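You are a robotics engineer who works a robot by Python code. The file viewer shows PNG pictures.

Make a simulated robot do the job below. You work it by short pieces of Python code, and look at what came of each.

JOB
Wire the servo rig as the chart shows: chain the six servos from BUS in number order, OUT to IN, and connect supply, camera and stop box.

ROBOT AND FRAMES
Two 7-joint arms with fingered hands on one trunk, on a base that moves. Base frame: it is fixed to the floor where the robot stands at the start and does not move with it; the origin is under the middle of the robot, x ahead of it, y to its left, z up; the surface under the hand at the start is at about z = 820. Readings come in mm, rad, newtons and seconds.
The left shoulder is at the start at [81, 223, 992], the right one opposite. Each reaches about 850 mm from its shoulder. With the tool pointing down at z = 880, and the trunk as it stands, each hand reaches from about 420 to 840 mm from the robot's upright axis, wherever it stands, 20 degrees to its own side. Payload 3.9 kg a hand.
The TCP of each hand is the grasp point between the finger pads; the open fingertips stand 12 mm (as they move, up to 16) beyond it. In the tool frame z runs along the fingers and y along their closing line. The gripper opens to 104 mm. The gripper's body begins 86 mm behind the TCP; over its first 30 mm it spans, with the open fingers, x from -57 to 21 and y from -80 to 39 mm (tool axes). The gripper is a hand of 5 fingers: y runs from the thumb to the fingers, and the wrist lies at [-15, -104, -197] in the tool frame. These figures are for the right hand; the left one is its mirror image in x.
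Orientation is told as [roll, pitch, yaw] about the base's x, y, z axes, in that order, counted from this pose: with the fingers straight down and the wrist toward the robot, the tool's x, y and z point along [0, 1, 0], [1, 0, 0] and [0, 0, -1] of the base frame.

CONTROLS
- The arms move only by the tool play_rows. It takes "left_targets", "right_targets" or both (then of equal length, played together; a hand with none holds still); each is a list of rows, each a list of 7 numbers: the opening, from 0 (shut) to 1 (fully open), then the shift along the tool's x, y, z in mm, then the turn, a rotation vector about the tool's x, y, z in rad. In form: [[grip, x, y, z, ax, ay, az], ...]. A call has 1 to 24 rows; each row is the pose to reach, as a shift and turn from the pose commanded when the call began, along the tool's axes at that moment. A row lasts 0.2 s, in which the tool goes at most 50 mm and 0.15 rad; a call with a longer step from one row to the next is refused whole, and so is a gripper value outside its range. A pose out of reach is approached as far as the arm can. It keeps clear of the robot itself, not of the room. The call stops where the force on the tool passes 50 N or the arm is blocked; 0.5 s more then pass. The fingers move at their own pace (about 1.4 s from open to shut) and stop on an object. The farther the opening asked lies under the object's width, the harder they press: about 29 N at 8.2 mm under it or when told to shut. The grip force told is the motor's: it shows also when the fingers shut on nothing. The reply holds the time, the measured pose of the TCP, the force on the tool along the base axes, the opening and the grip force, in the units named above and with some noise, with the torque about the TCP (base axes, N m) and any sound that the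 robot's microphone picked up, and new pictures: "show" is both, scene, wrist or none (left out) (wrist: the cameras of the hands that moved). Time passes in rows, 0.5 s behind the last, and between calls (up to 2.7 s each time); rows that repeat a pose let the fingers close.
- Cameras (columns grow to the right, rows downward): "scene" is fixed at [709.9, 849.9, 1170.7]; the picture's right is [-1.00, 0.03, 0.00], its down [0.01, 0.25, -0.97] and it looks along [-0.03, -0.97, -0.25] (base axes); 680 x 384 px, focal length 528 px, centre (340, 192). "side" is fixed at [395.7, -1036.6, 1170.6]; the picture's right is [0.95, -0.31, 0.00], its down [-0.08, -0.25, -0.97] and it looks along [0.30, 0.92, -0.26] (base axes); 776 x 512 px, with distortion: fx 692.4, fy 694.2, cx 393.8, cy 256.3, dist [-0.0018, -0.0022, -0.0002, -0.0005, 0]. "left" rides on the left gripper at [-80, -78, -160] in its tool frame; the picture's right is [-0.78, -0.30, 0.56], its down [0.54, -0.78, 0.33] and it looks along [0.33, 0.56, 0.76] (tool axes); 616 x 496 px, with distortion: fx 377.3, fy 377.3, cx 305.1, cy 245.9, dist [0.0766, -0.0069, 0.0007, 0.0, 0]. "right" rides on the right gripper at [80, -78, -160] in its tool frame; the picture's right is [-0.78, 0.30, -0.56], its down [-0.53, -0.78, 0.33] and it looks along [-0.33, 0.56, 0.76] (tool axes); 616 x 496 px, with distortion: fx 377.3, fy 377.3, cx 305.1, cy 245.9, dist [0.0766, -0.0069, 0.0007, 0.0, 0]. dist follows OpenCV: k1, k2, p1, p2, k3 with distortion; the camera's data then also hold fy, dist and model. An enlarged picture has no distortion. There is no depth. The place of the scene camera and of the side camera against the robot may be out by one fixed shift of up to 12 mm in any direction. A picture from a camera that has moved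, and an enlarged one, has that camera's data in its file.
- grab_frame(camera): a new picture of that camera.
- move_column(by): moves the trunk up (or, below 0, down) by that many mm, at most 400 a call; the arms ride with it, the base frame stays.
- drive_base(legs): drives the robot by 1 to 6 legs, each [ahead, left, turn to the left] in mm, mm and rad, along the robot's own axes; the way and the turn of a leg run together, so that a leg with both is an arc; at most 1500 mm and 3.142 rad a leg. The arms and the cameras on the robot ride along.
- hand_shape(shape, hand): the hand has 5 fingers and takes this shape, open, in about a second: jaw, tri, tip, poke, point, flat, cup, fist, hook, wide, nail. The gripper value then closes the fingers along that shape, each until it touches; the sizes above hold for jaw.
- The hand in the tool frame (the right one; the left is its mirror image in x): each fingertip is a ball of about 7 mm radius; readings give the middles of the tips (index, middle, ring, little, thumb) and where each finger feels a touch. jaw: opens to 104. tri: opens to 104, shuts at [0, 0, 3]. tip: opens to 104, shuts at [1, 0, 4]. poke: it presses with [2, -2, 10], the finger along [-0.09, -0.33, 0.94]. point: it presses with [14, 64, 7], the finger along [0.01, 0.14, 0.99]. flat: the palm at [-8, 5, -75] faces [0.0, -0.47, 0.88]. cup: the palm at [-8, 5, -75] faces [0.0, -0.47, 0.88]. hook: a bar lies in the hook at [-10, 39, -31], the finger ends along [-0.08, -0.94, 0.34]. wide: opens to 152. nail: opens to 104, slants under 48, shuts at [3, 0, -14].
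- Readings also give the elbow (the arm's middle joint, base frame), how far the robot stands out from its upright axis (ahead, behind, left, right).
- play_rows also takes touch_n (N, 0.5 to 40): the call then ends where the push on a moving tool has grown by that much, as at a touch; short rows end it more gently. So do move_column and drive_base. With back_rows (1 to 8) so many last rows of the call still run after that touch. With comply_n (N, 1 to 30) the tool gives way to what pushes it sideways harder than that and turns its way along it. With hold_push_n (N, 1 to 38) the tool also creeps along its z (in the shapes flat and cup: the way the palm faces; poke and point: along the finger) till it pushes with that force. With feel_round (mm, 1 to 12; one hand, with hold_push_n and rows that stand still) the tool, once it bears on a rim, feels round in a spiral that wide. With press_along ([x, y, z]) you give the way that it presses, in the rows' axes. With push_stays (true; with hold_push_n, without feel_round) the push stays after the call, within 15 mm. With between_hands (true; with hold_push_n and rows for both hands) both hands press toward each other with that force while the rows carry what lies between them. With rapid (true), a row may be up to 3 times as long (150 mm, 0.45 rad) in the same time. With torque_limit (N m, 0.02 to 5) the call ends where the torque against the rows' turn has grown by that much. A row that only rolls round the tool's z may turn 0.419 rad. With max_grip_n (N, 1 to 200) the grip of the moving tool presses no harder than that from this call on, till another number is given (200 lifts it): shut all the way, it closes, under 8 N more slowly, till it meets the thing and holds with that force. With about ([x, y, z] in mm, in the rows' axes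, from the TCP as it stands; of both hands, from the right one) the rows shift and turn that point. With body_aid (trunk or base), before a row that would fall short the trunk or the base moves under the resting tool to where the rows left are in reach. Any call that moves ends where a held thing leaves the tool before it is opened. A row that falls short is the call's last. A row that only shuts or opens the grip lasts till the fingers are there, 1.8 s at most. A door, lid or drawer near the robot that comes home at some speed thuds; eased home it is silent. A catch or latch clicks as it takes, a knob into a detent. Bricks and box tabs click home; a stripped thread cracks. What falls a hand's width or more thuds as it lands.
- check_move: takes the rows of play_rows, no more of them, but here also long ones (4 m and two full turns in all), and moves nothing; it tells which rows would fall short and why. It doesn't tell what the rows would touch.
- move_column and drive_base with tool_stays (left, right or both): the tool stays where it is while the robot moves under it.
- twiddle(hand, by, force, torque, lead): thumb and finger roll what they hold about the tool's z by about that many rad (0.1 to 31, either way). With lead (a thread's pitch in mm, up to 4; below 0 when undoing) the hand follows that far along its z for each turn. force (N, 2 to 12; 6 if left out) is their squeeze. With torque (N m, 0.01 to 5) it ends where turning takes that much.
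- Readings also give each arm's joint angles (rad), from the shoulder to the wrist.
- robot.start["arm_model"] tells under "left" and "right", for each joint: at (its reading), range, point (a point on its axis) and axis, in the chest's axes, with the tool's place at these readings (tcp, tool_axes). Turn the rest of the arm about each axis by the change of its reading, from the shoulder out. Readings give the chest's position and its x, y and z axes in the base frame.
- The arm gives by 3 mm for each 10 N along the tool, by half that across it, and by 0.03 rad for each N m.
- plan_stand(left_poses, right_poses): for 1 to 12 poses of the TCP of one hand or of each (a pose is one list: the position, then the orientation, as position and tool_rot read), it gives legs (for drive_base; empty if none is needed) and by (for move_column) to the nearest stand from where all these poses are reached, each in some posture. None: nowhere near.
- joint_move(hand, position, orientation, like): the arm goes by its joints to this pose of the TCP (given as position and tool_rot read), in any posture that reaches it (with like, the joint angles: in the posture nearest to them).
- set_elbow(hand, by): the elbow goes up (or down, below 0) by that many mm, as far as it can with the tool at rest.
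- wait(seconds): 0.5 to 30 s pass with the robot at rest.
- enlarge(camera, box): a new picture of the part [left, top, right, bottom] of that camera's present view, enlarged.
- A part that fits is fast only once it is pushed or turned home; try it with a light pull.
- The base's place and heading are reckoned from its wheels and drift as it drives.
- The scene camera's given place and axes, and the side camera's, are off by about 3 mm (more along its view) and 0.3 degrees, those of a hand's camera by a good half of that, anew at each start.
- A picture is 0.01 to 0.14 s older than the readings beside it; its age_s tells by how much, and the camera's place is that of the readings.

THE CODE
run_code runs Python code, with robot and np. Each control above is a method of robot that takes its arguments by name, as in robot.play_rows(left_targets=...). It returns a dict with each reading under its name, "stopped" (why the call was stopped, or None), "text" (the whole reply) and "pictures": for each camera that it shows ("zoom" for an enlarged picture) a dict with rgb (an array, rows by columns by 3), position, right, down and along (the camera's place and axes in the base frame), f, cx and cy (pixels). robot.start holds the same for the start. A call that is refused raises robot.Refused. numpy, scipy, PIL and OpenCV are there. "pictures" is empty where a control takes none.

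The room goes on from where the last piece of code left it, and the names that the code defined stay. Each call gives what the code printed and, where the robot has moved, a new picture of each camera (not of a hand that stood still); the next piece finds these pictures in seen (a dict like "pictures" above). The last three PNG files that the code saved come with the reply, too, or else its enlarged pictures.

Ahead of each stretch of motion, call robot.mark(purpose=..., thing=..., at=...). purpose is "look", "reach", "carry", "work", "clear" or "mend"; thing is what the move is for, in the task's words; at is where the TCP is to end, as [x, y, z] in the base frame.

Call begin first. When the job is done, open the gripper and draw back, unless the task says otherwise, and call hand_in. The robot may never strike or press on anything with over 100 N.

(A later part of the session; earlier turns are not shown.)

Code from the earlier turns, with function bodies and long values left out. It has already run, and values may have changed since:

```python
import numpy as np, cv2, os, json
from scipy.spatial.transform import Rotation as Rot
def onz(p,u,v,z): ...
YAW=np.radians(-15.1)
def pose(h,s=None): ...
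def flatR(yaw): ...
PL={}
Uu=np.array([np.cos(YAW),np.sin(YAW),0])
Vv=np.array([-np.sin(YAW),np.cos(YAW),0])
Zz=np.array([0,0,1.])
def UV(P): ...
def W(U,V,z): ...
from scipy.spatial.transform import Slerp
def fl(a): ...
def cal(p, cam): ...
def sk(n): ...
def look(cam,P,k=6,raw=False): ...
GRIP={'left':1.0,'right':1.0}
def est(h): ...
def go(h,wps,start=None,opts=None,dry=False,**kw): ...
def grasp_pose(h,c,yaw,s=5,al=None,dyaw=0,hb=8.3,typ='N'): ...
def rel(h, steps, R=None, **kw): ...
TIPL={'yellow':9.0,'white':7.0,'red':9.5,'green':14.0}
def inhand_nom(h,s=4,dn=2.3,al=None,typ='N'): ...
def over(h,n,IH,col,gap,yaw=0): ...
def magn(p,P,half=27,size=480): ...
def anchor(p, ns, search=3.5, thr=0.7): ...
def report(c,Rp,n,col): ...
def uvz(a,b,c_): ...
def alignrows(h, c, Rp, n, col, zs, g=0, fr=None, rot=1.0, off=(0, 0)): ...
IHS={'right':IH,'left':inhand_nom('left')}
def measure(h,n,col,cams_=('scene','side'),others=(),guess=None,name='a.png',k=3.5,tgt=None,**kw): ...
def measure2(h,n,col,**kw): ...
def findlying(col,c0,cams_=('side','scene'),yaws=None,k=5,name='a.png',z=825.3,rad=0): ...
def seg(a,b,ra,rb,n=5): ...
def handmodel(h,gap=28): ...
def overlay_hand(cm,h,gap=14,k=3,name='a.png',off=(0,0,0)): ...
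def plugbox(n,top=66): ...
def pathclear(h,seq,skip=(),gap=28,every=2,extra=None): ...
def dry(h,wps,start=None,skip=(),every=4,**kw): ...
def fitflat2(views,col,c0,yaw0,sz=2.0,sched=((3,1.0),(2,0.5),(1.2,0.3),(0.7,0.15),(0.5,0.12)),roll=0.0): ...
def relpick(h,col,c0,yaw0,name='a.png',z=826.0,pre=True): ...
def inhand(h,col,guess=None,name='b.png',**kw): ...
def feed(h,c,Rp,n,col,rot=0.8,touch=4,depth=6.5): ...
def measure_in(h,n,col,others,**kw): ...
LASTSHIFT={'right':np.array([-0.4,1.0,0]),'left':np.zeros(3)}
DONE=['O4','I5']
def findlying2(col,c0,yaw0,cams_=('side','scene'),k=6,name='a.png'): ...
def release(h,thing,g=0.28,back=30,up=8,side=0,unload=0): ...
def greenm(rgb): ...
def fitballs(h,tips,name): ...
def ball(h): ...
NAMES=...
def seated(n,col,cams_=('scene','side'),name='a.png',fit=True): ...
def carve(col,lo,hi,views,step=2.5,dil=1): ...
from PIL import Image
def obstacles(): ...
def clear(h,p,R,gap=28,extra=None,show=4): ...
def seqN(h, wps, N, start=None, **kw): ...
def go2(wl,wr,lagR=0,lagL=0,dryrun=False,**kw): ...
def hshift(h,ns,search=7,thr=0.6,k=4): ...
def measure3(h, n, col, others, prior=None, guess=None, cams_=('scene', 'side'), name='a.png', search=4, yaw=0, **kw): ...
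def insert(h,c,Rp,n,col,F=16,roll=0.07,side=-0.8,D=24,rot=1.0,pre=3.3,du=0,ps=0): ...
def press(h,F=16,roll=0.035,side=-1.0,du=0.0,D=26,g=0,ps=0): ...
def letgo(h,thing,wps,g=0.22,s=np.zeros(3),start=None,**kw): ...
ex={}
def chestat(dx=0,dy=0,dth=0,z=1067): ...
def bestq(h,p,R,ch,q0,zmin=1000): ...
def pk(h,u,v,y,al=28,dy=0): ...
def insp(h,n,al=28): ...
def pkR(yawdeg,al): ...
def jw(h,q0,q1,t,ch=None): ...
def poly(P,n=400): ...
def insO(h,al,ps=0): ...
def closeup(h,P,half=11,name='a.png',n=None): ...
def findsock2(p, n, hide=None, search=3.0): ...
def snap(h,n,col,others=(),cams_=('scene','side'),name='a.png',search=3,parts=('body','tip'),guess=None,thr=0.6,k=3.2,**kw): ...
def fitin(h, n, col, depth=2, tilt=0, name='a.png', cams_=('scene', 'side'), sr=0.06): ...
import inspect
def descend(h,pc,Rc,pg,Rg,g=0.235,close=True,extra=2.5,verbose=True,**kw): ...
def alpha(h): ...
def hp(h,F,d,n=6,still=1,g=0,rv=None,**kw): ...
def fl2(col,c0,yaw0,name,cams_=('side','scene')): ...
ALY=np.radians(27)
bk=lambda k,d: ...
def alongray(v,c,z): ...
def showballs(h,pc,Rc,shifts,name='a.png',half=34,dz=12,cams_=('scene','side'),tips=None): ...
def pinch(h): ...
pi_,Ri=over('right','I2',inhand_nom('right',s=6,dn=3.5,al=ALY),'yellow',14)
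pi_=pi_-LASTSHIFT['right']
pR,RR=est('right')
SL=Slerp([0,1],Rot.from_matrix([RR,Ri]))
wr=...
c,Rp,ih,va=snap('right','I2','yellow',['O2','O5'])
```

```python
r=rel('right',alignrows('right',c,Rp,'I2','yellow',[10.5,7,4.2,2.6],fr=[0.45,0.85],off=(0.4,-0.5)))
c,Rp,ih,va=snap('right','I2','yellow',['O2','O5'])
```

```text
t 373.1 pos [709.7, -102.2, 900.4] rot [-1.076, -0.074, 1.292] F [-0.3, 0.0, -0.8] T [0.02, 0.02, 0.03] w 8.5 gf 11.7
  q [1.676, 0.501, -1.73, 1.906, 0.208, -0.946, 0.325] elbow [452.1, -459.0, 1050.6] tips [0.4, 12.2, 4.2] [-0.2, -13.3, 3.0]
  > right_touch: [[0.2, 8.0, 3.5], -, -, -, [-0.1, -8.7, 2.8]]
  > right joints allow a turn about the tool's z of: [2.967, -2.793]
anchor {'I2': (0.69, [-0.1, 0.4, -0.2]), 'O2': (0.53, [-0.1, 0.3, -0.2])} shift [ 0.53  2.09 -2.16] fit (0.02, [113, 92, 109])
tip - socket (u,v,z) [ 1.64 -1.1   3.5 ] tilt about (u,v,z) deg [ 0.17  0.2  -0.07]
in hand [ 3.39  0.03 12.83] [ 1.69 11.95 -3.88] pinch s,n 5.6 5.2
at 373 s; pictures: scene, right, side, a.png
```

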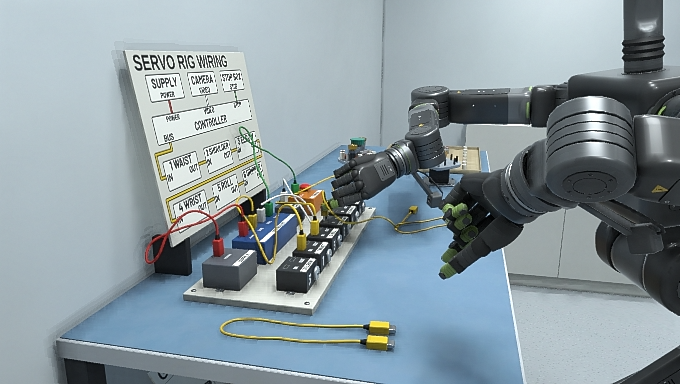

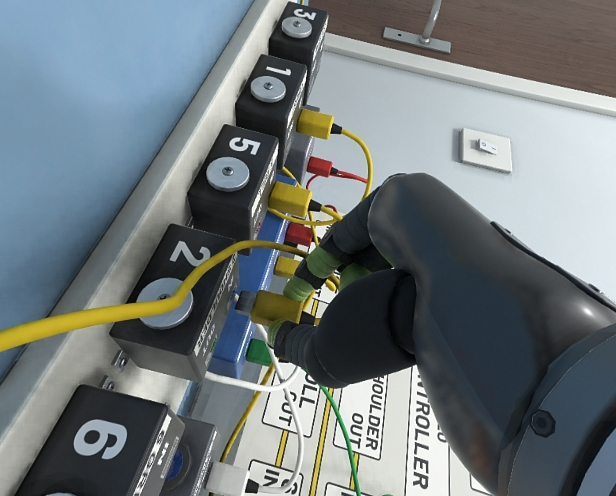

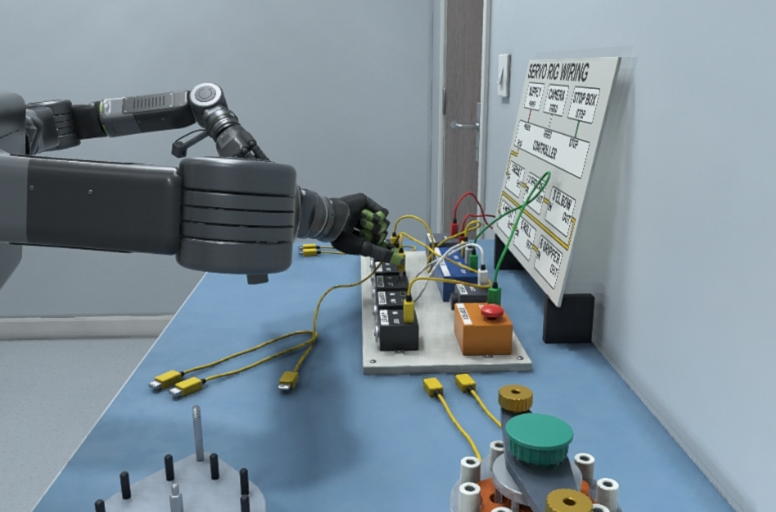

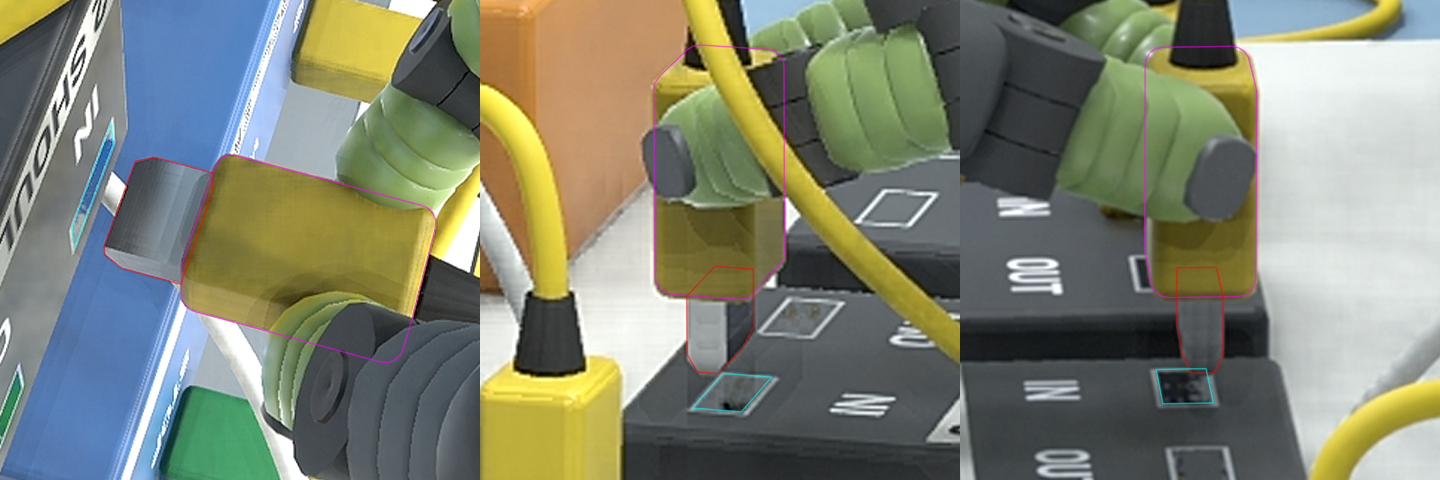

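```python
def feedin(h,c,Rp,n,col,off=(0,0),rot=0.6,F=3,D=7):
    z0=(c+Rp[:,0]*(13+TIPL[col]))[2]-sk(n)[2]
    zs=[z0-0.5,(z0-0.5)*0.6,max(0.3,(z0-0.5)*0.25)]+list(np.arange(-0.6,-D-0.1,-1.3))
    robot.mark(purpose='work',thing='push the %s plug into %s'%(col,NAMES[n]),at=fl(est(h)[0]-[0,0,z0+TIPL[col]]))
    p0=pose(h)[0];r=rel(h,alignrows(h,c,Rp,n,col,zs,fr=[0.75],off=off,rot=rot),touch_n=F);d=pose(h)[0]-p0
    print('moved uvz',np.round([d@Uu,d@Vv,d[2]],1),'depth about',round(-d[2]-z0,1));return r
r=feedin('right',c,Rp,'I2','yellow')
closeup('right',sk('I2')+Zz*8,18,'b.png','I2')
```

```text
STOPPED: stopped in row 8 (right hand): the force on the tool changed by as much as was asked; the commanded pose now lies on the row's line, as far along as the tool got
t 375.4 pos [707.6, -99.4, 894.7] rot [-1.078, -0.074, 1.295] F [-0.3, 0.8, 1.0] T [0.0, -0.02, 0.02] w 8.4 gf 11.7
  q [1.656, 0.497, -1.73, 1.909, 0.187, -0.953, 0.332] elbow [452.3, -456.6, 1041.3] tips [0.4, 12.2, 4.2] [-1.3, -13.5, 3.8]
  > right_touch: [[0.3, 7.8, 3.6], -, -, -, [0.0, -7.7, 3.1]]
  > right joints allow a turn about the tool's z of: [2.967, -2.793]
  > stopped in row 8 (right hand): the force on the tool changed by as much as was asked; the commanded pose now lies on the row's line, as far along as the tool got
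moved uvz [-2.8  2.2 -5.7] depth about 2.2
at 375 s; pictures: scene, right, side, b.png
```

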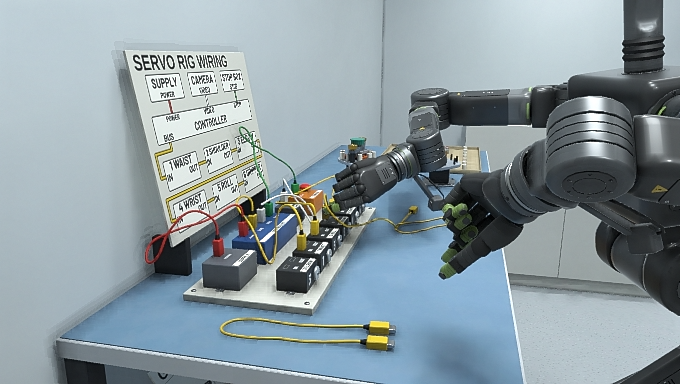

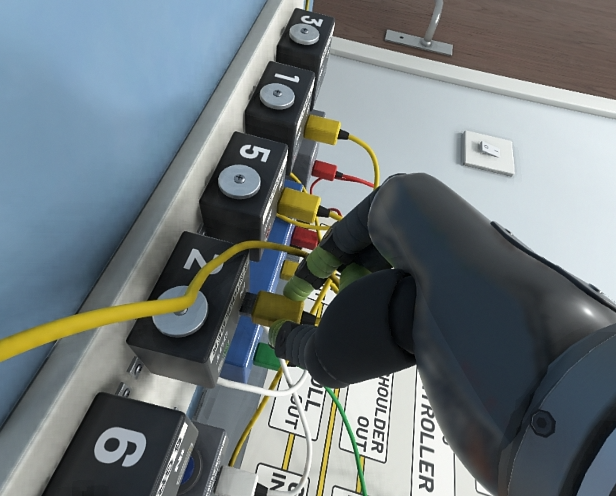

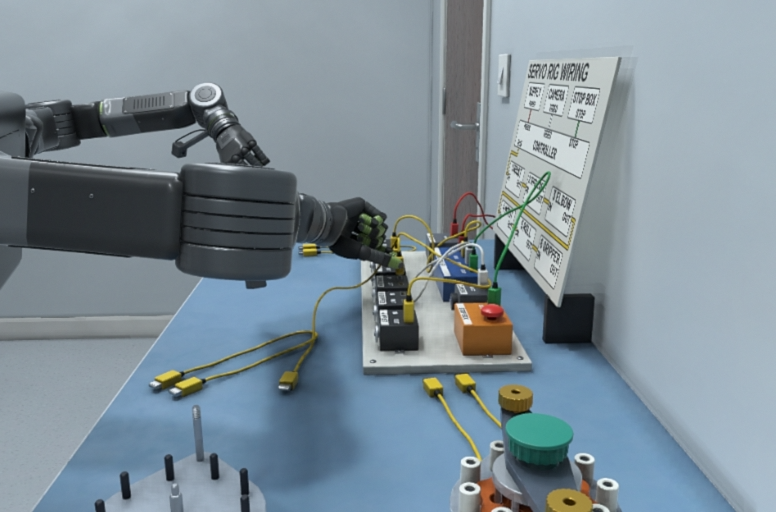

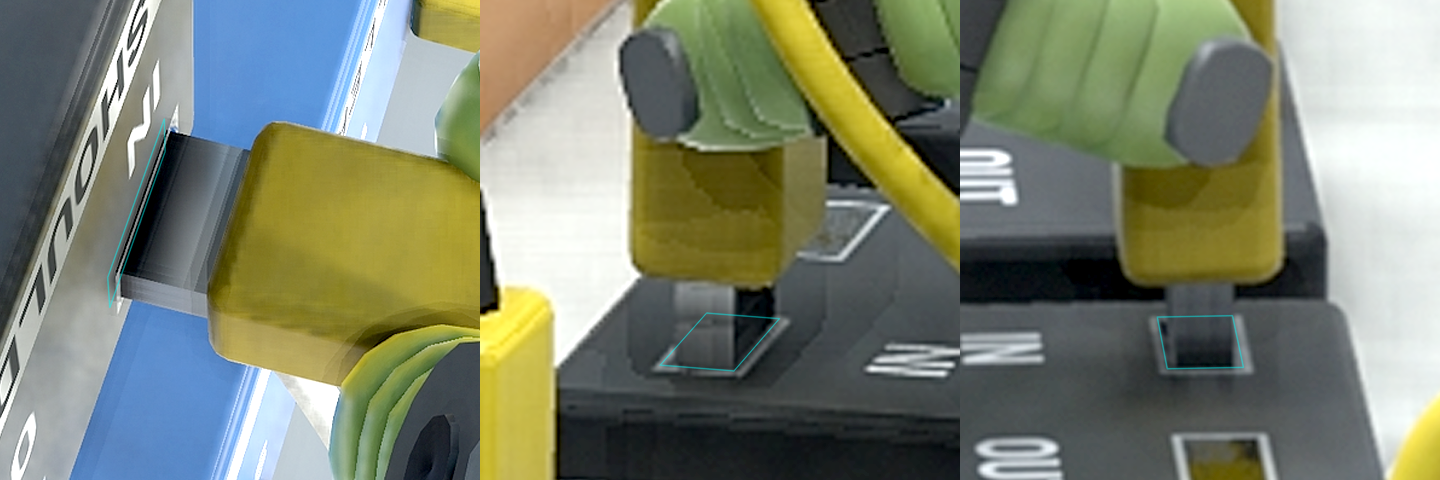

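```python
def home(h,D=13,side=3.2,du=0.5,G=15,F=15,ps=0):
    sg=1 if h=='right' else -1;T=flatR(ps);st=[]
    for d in np.linspace(0,D,int(D/1.3)+1)[1:]:
        f=min(1,d/5.5);st.append((0,T@uvz(du*f,-sg*side*f,-d)))
    p0=pose(h)[0];r=rel(h,st,touch_n=F,max_grip_n=G);d=pose(h)[0]-p0;print('moved uvz',np.round([d@Uu,d@Vv,d[2]],1));return r
r=home('right')
closeup('right',sk('I2')+Zz*13,22,'b.png','I2')
```

```text
t 377.8 pos [707.0, -101.8, 885.6] rot [-1.082, -0.08, 1.297] F [-0.7, 2.6, 7.1] T [0.06, -0.01, 0.02] w 7.0 gf 14.7
  q [1.628, 0.503, -1.73, 1.902, 0.147, -0.941, 0.34] elbow [450.6, -456.4, 1034.4] tips [-0.1, 12.9, 4.9] [-3.2, -11.3, 2.8]
  > right_touch: [[-0.6, 9.2, 4.9], -, -, -, [-2.3, -7.6, 3.5]]
  > right joints allow a turn about the tool's z of: [2.967, -2.618]
  > heard: snap
moved uvz [ 0.  -2.5 -9.1]
at 378 s; pictures: scene, right, side, b.png
```

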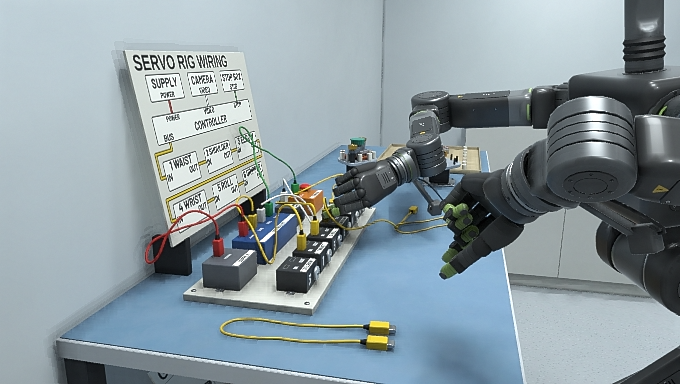

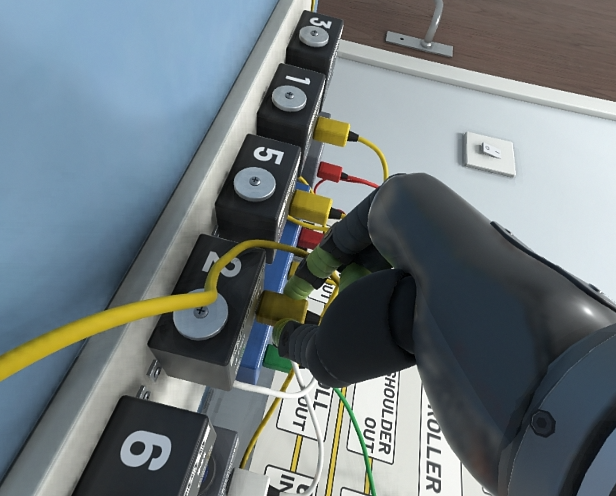

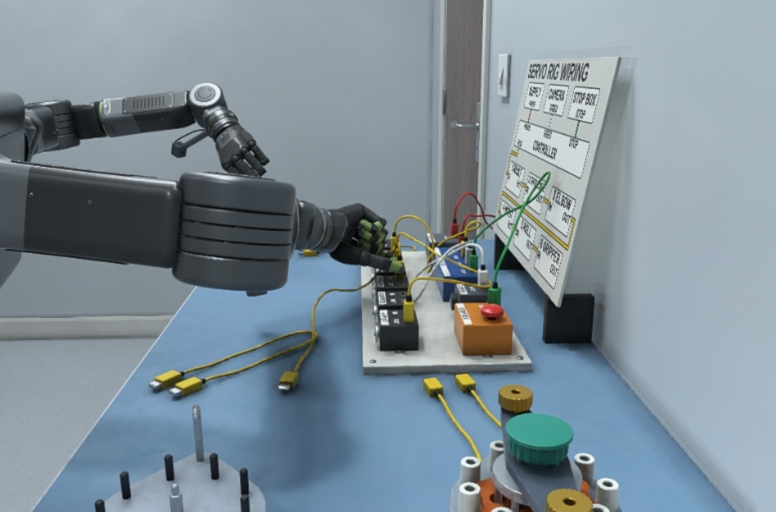

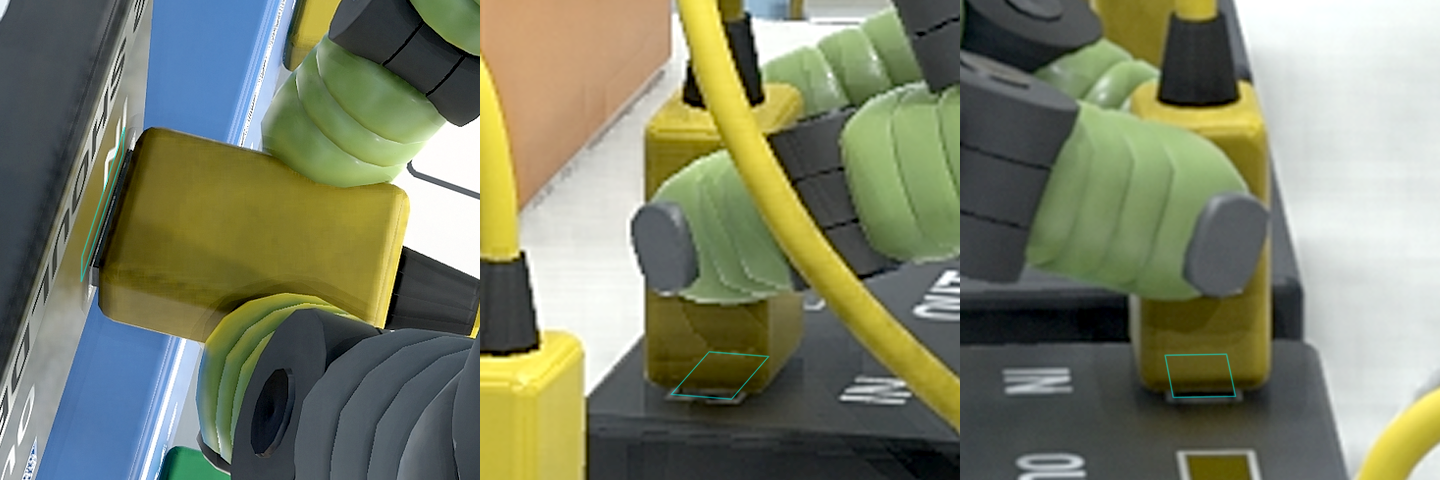

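```python
r=rel('right',[(0,uvz(0,0.3,-1.3)),(0,uvz(0,0.6,-2.6)),(0,uvz(0,0.8,-3.6))],touch_n=8)
closeup('right',sk('I2')+Zz*13,22,'b.png','I2')
a=look('side',W(530,-100,824),3);Image.fromarray(a['rgb']).save('a.png')
a=look('scene',W(580,-50,824),4.5);Image.fromarray(a['rgb']).save('c.png')
```

```text
t 378.7 pos [706.3, -101.6, 883.5] rot [-1.086, -0.08, 1.297] F [-0.7, 1.5, 10.1] T [0.09, -0.07, 0.02] w 7.0 gf 14.9
  q [1.621, 0.501, -1.73, 1.899, 0.138, -0.942, 0.342] elbow [446.2, -455.3, 1033.2] tips [-0.1, 12.9, 4.9] [-3.2, -11.3, 2.8]
  > right_touch: [[-0.3, 8.8, 5.0], -, -, -, [-2.8, -6.5, 3.4]]
  > right joints allow a turn about the tool's z of: [2.793, -2.618]
at 379 s; pictures: scene, side, b.png, a.png, c.png
```

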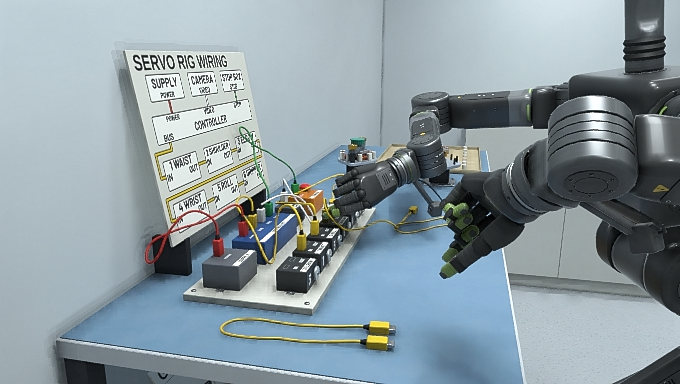

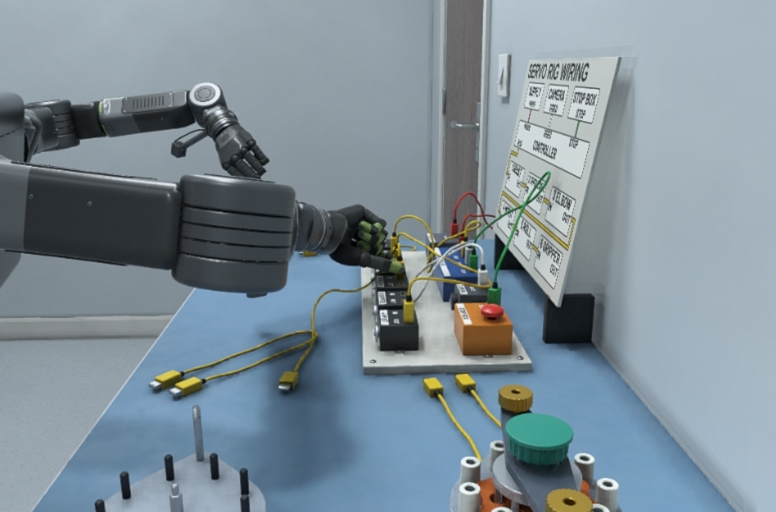

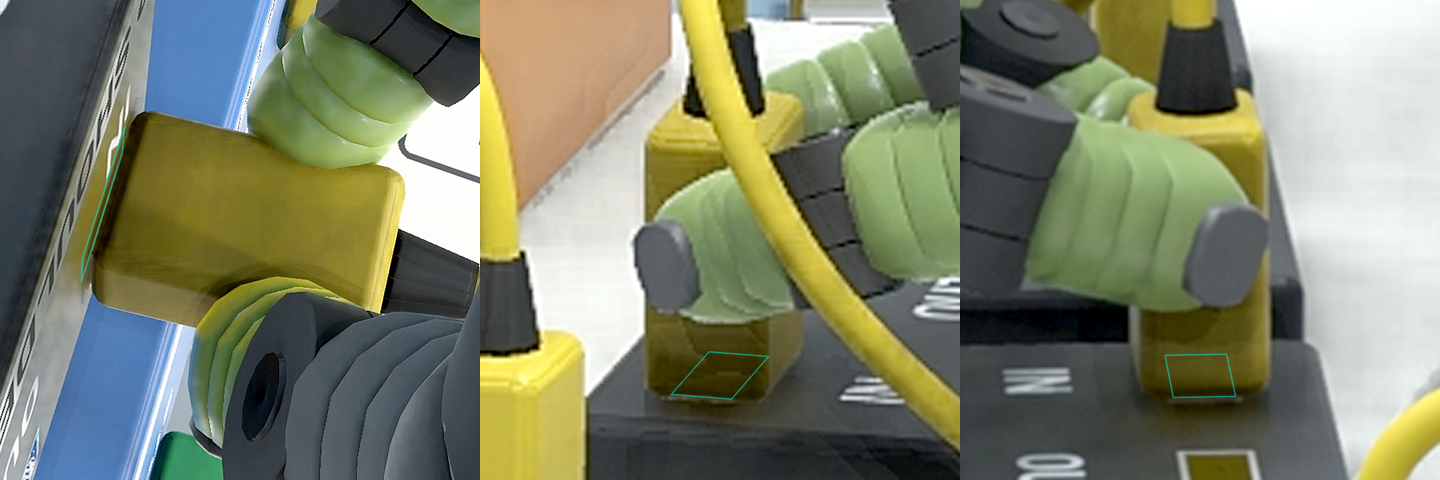

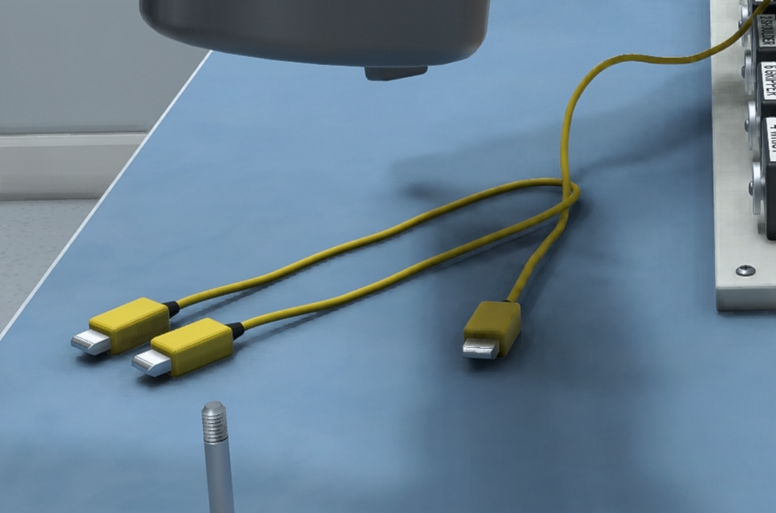

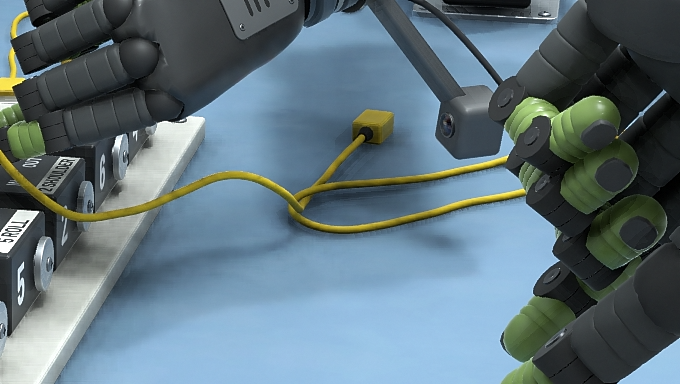

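```python
q=look('side',W(530,-100,824),3)
for k,(u,v_) in dict(D2=(128,325),D1=(192,345),C1=(493,326)).items():
    P=onz(q,u,v_,823.8) if len(inspect.signature(onz).parameters)==4 else onz(q,(u,v_),823.8)
    print(k,UV(P));PL[k]=findlying2('yellow',P,YAW+np.radians(-135 if k[0]=='D' else -100),cams_=('side','scene') if k=='C1' else ('side',),name=k+'.png')
```

```text
D2 [ 439.9 -157.   823.8]
plug [ 384.36 -266.54  823.51] UV [ 440.5 -157.2  823.5] yaw -142.6 rel rig -127.5 (0.07, [147])
D1 [ 468.2 -175.7  823.8]
plug [ 406.31 -296.07  825.05] UV [ 469.4 -180.   825.1] yaw -146.8 rel rig -131.7 (0.05, [166])
C1 [ 578.  -165.6  823.8]
plug [ 514.35 -313.15  823.81] UV [ 578.2 -168.4  823.8] yaw -114.9 rel rig -99.8 (0.13, [127, 72])
at 379 s; pictures: D2.png, D1.png, C1.png
```

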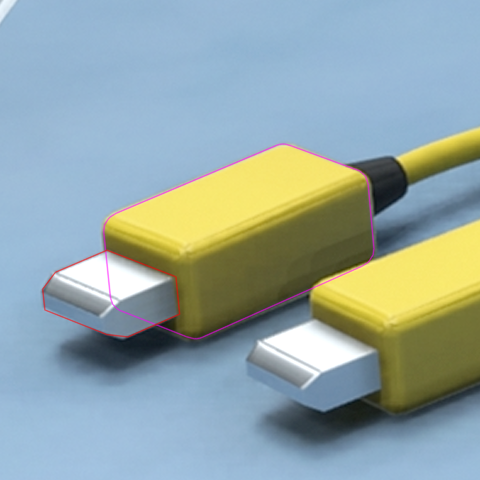

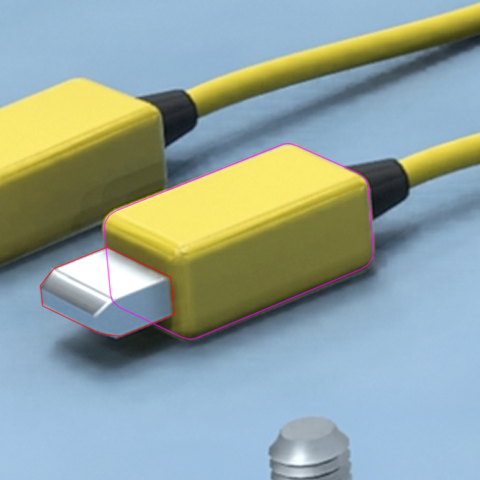

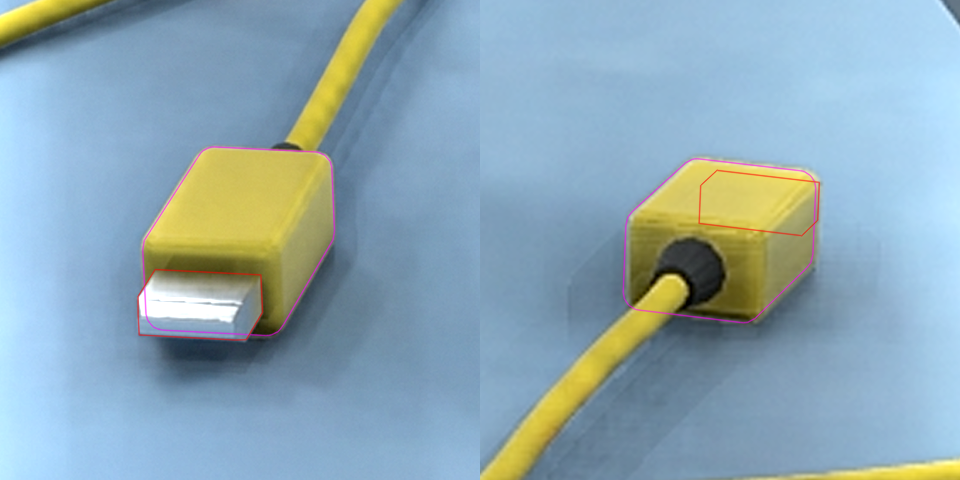

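```python
v=look('side',PL['D1'][:3]);PL['D1'][:3]=alongray(v,PL['D1'][:3],823.8);print(UV(PL['D1'][:3]))
SH=np.array([3.5,1.0,-1.6])
pg,Rg=grasp_pose('right',PL['D1'][:3]-SH,PL['D1'][3],s=6,al=ALY)
p0,R0_=est('right');s=uvz(0,2,7)
SL=Slerp([0,1],Rot.from_matrix([R0_,Rg]))
w1=[(p0+s+uvz(-15,0,9),R0_,0.24),(p0+s+uvz(-50,-4,34),R0_,0.25),(p0+s+uvz(-85,-25,62),SL(0.08).as_matrix(),0.26)]
w2=[(W(545,-70,950),SL(0.6).as_matrix(),0.26),(pg+uvz(4,6,65),SL(0.98).as_matrix(),0.25),(pg+uvz(0,0,26),Rg,0.25)]
GRIP['right']=0.23
seq=dry('right',w1+w2+[(pg,Rg,0.25)],start=(p0+s,R0_),v=36,w=0.135,every=2)
```

```text
[ 468.7 -177.4  823.8]
19 rows; every row is in reach
0 [698. -97. 897.] [ 1.64  0.5  -1.72  1.93  0.16 -0.98  0.34] m 0.58 el [ 449. -453. 1042.] err 0.0 0.0
2 [650. -92. 930.] [ 1.72  0.52 -1.69  2.11  0.28 -1.12  0.32] m 0.41 el [ 448. -458. 1066.] err 0.0 0.0
4 [ 603. -116.  953.] [ 1.88  0.64 -1.65  2.21  0.74 -1.02  0.17] m 0.3 el [ 424. -494. 1111.] err 0.0 0.0
6 [ 572. -146.  952.] [ 2.    0.76 -1.67  2.19  1.23 -0.9  -0.15] m 0.32 el [ 394. -525. 1135.] err 0.0 0.0
8 [ 541. -177.  951.] [ 2.04  0.84 -1.66  2.12  1.71 -0.96 -0.51] m 0.4 el [ 375. -544. 1140.] err 0.0 0.0
10 [ 508. -207.  945.] [ 2.01  0.88 -1.64  2.03  2.02 -1.14 -0.75] m 0.48 el [ 368. -553. 1132.] err 0.0 0.0
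12 [ 474. -237.  930.] [ 1.96  0.9  -1.65  1.97  2.21 -1.32 -0.89] m 0.55 el [ 366. -557. 1120.] err 0.0 0.0
14 [ 439. -266.  910.] [ 1.9   0.9  -1.69  1.92  2.33 -1.49 -0.98] m 0.52 el [ 368. -559. 1104.] err 0.0 0.0
16 [ 412. -288.  867.] [ 1.79  0.9  -1.76  1.89  2.34 -1.56 -1.07] m 0.45 el [ 372. -558. 1080.] err 0.0 0.0
18 [ 411. -289.  832.] [ 1.73  0.89 -1.8   1.87  2.29 -1.51 -1.11] m 0.49 el [ 375. -556. 1066.] err 0.0 0.0
clear [('servo2', 19.5, 0, [1, -19, 5]), ('table', 21.4, 18, [-28, 24, -32]), ('servo5', 27.2, 0, [1, 19, 6]), ('servo6', 39.1, 0, [0, -34, -24]), ('plugI5', 41.6, 0, [2, 26, -9]), ('plate', 53.5, 0, [1, -19, 5])]
at 379 s; pictures: scene, side, 1412_zoom.png
```

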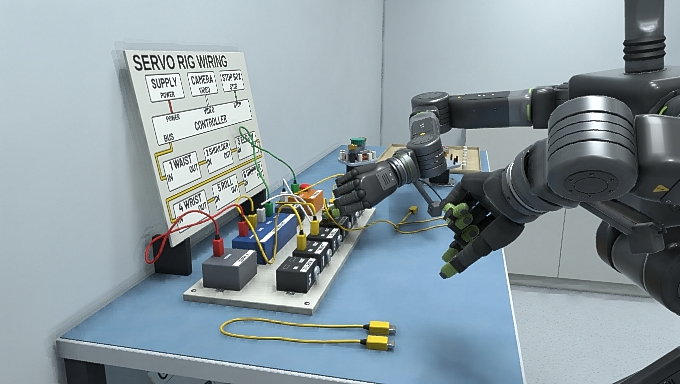

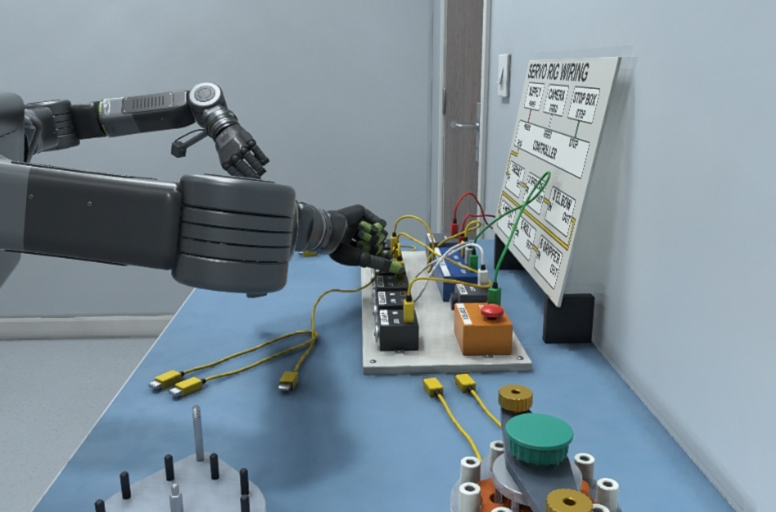

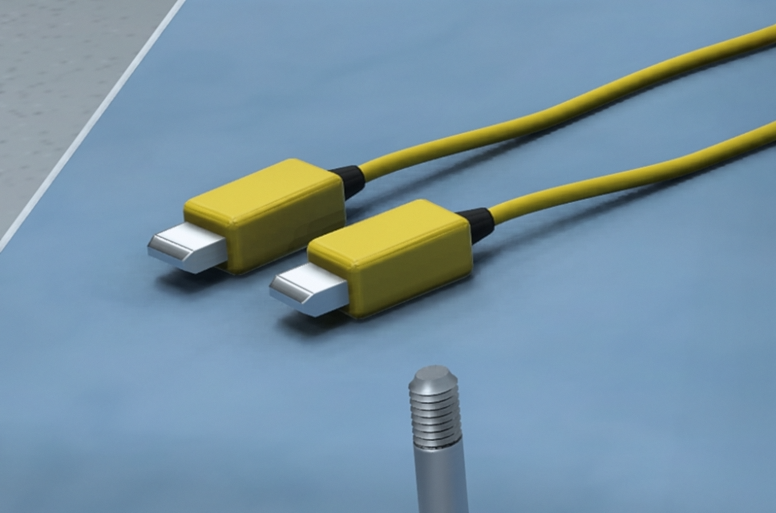

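```python
r=letgo('right','yellow plug in servo 2 IN',w1,g=0.23,s=s,start=(p0,R0_),v=26,w=0.13)
DONE.append('I2');ex.update(plugbox('I2'))
seated('I2','yellow')
a=look('scene',W(650,50,890),4);Image.fromarray(a['rgb']).save('c.png')
```

```text
t 380.9 pos [621.5, -102.6, 946.6] rot [-0.968, -0.014, 1.347] F [0.8, -0.1, -0.5] T [0.02, -0.03, -0.01] w 28.8 gf 0.1
  q [1.817, 0.565, -1.651, 2.196, 0.529, -1.119, 0.251] elbow [439.7, -477.2, 1091.2] tips [-0.4, 20.7, 3.8] [-0.4, -21.6, 3.1]
  > right joints allow a turn about the tool's z of: [2.443, -3.316]
I2 gap under body -0.47 offset [-0.36 -0.59] (0.03, [88, 115])
at 381 s; pictures: scene, right, side, a.png, c.png
```

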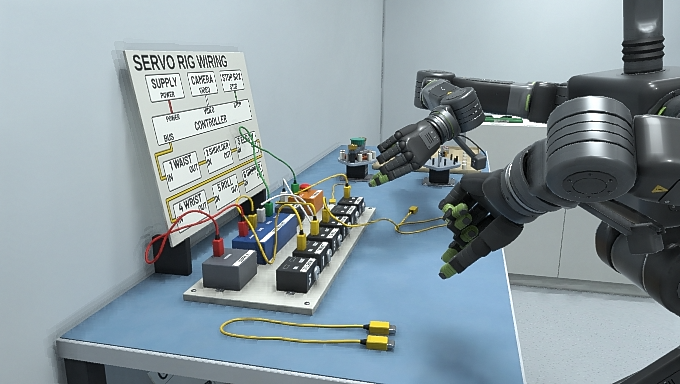

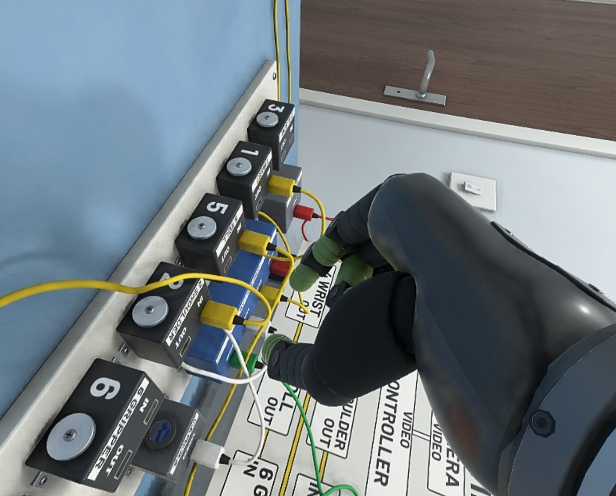

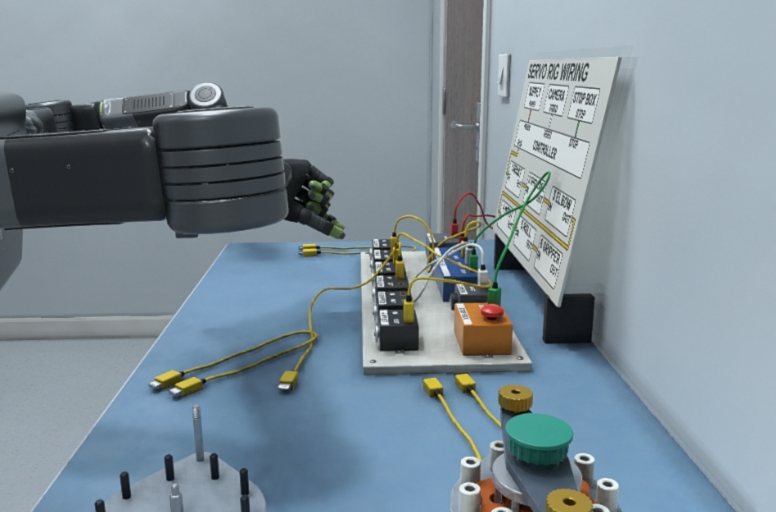

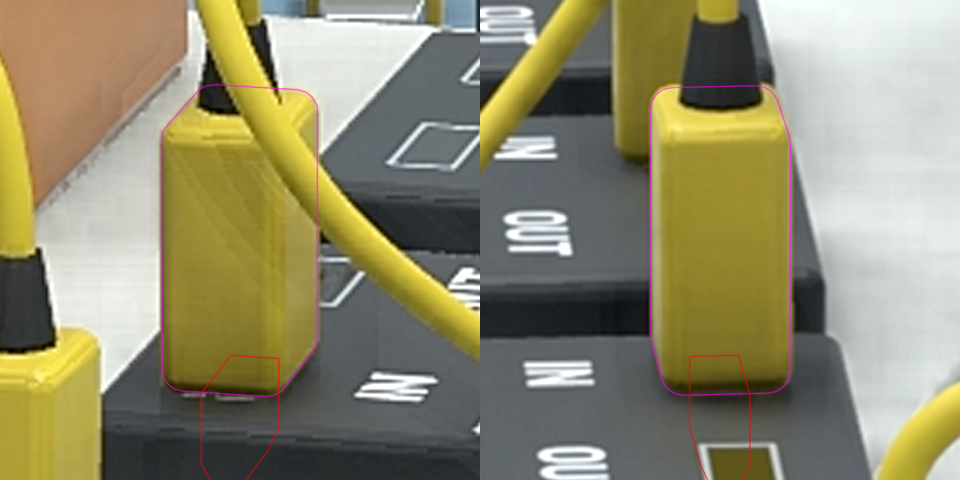

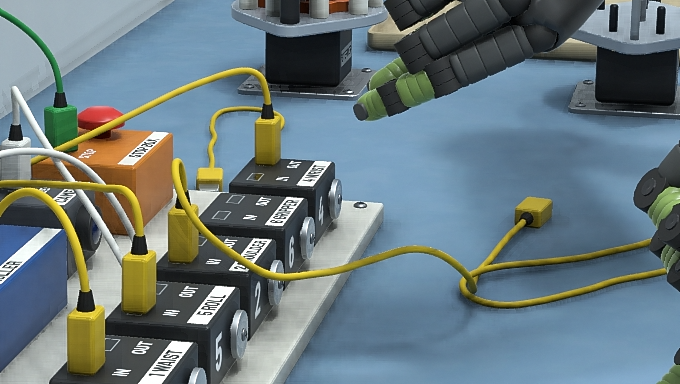

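```python
robot.mark(purpose='reach',thing='yellow plug for 6 IN',at=fl(pg))
r=go('right',w2,v=36,w=0.135)
c2,yw2,(pc,Rc)=relpick('right','yellow',PL['D1'][:3]-SH,PL['D1'][3],z=825.3)
v=cal(robot.grab_frame(camera='right')['pictures']['right'],'right');c2=alongray(v,c2,825.4);sh=PL['D1'][:3]-c2;print('shift',sh)
B=showballs('right',pc,Rc,[(0,0,0),sh],half=40,name='b.png',cams_=('side',))
```

```text
t 384.4 pos [410.6, -289.5, 857.0] rot [0.475, -0.007, 2.15] F [0.5, 0.5, 0.1] T [0.02, -0.02, 0.01] w 27.3 gf 0.0
  q [1.73, 0.902, -1.719, 1.892, 2.313, -1.567, -1.058] elbow [374.9, -559.0, 1066.1] tips [0.6, 19.8, 3.9] [-0.4, -19.9, 2.5]
  > right joints allow a turn about the tool's z of: [4.014, -2.094]
plug [ 401.85 -294.84  823.28] [ 464.8 -180.   823.3] yaw -147.8 (0.06, [139])
shift [ 3.9  2.1 -1.6]
at 384 s; pictures: scene, right, side, a.png, b.png
```

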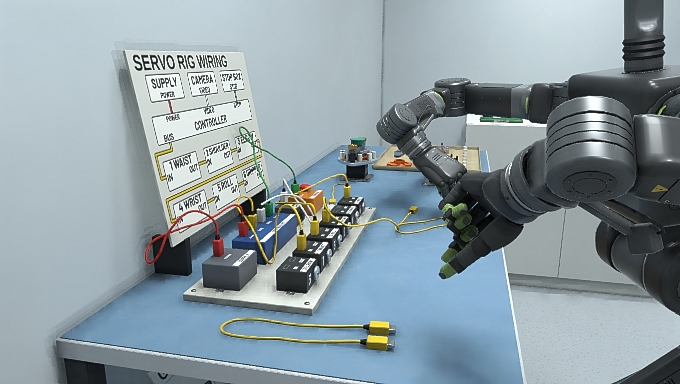

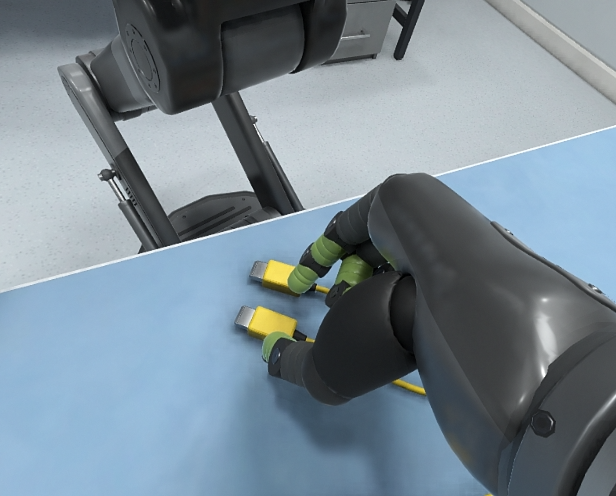

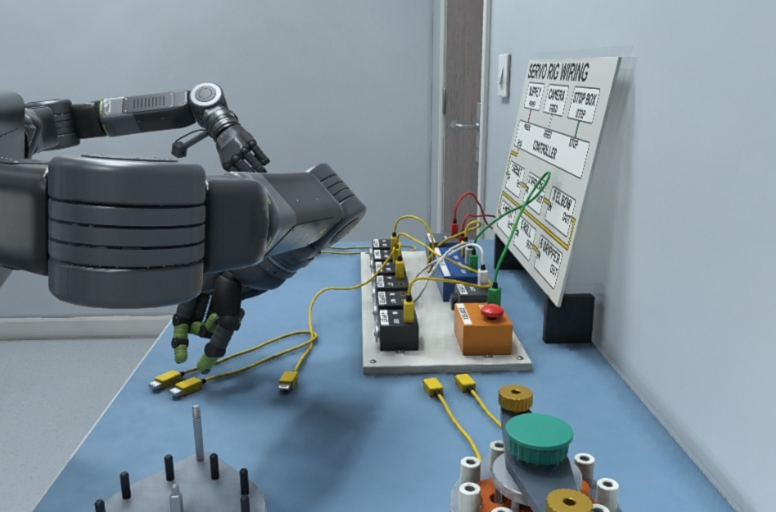

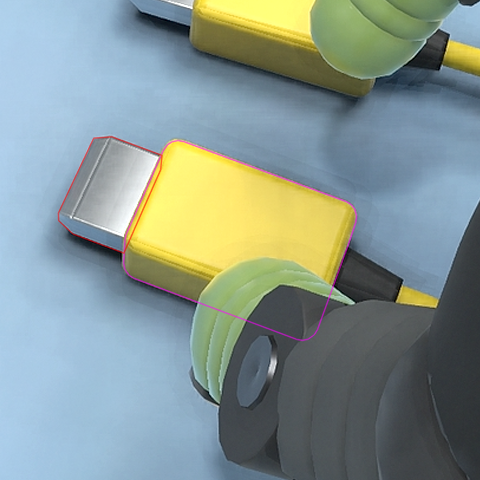

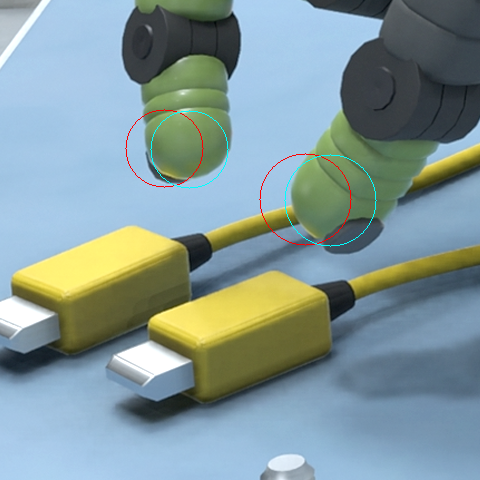

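```python
pg2,Rg2=grasp_pose('right',c2+flatR(yw2)[:,1]*1.3,yw2,s=6,al=ALY);print(pg2-pc)
r=descend('right',pc,Rc,pg2,Rg2,g=0.225,max_grip_n=12)
IHS['right']=inhand('right','yellow',guess=inhand_nom('right',s=6,dn=4,al=ALY));pinch('right')
```

```text
[  1.32  -2.12 -24.4 ]
t 388.4 pos [412.1, -291.5, 832.6] rot [0.467, -0.001, 2.138] F [0.6, 0.1, 2.8] T [-0.06, 0.01, -0.01] w 7.1 gf 11.7
  q [1.682, 0.904, -1.73, 1.883, 2.264, -1.532, -1.079] elbow [373.0, -562.0, 1054.3] tips [0.0, 10.9, 6.2] [0.1, -14.3, 2.9]
  > right_touch: [[1.0, 7.2, 4.6], -, -, -, [-1.3, -9.6, 3.3]]
  > right joints allow a turn about the tool's z of: [4.014, -2.269]
  > a touch in row 12; it went on from row 13
in hand [ 3.78  1.16 16.79] rot vs 40deg grasp [18.92 37.4  -6.68] (0.06, [99])
pinch s,w,n 2.7 4.7 10.3 alpha 0.5
at 388 s; pictures: scene, right, side, b.png
```

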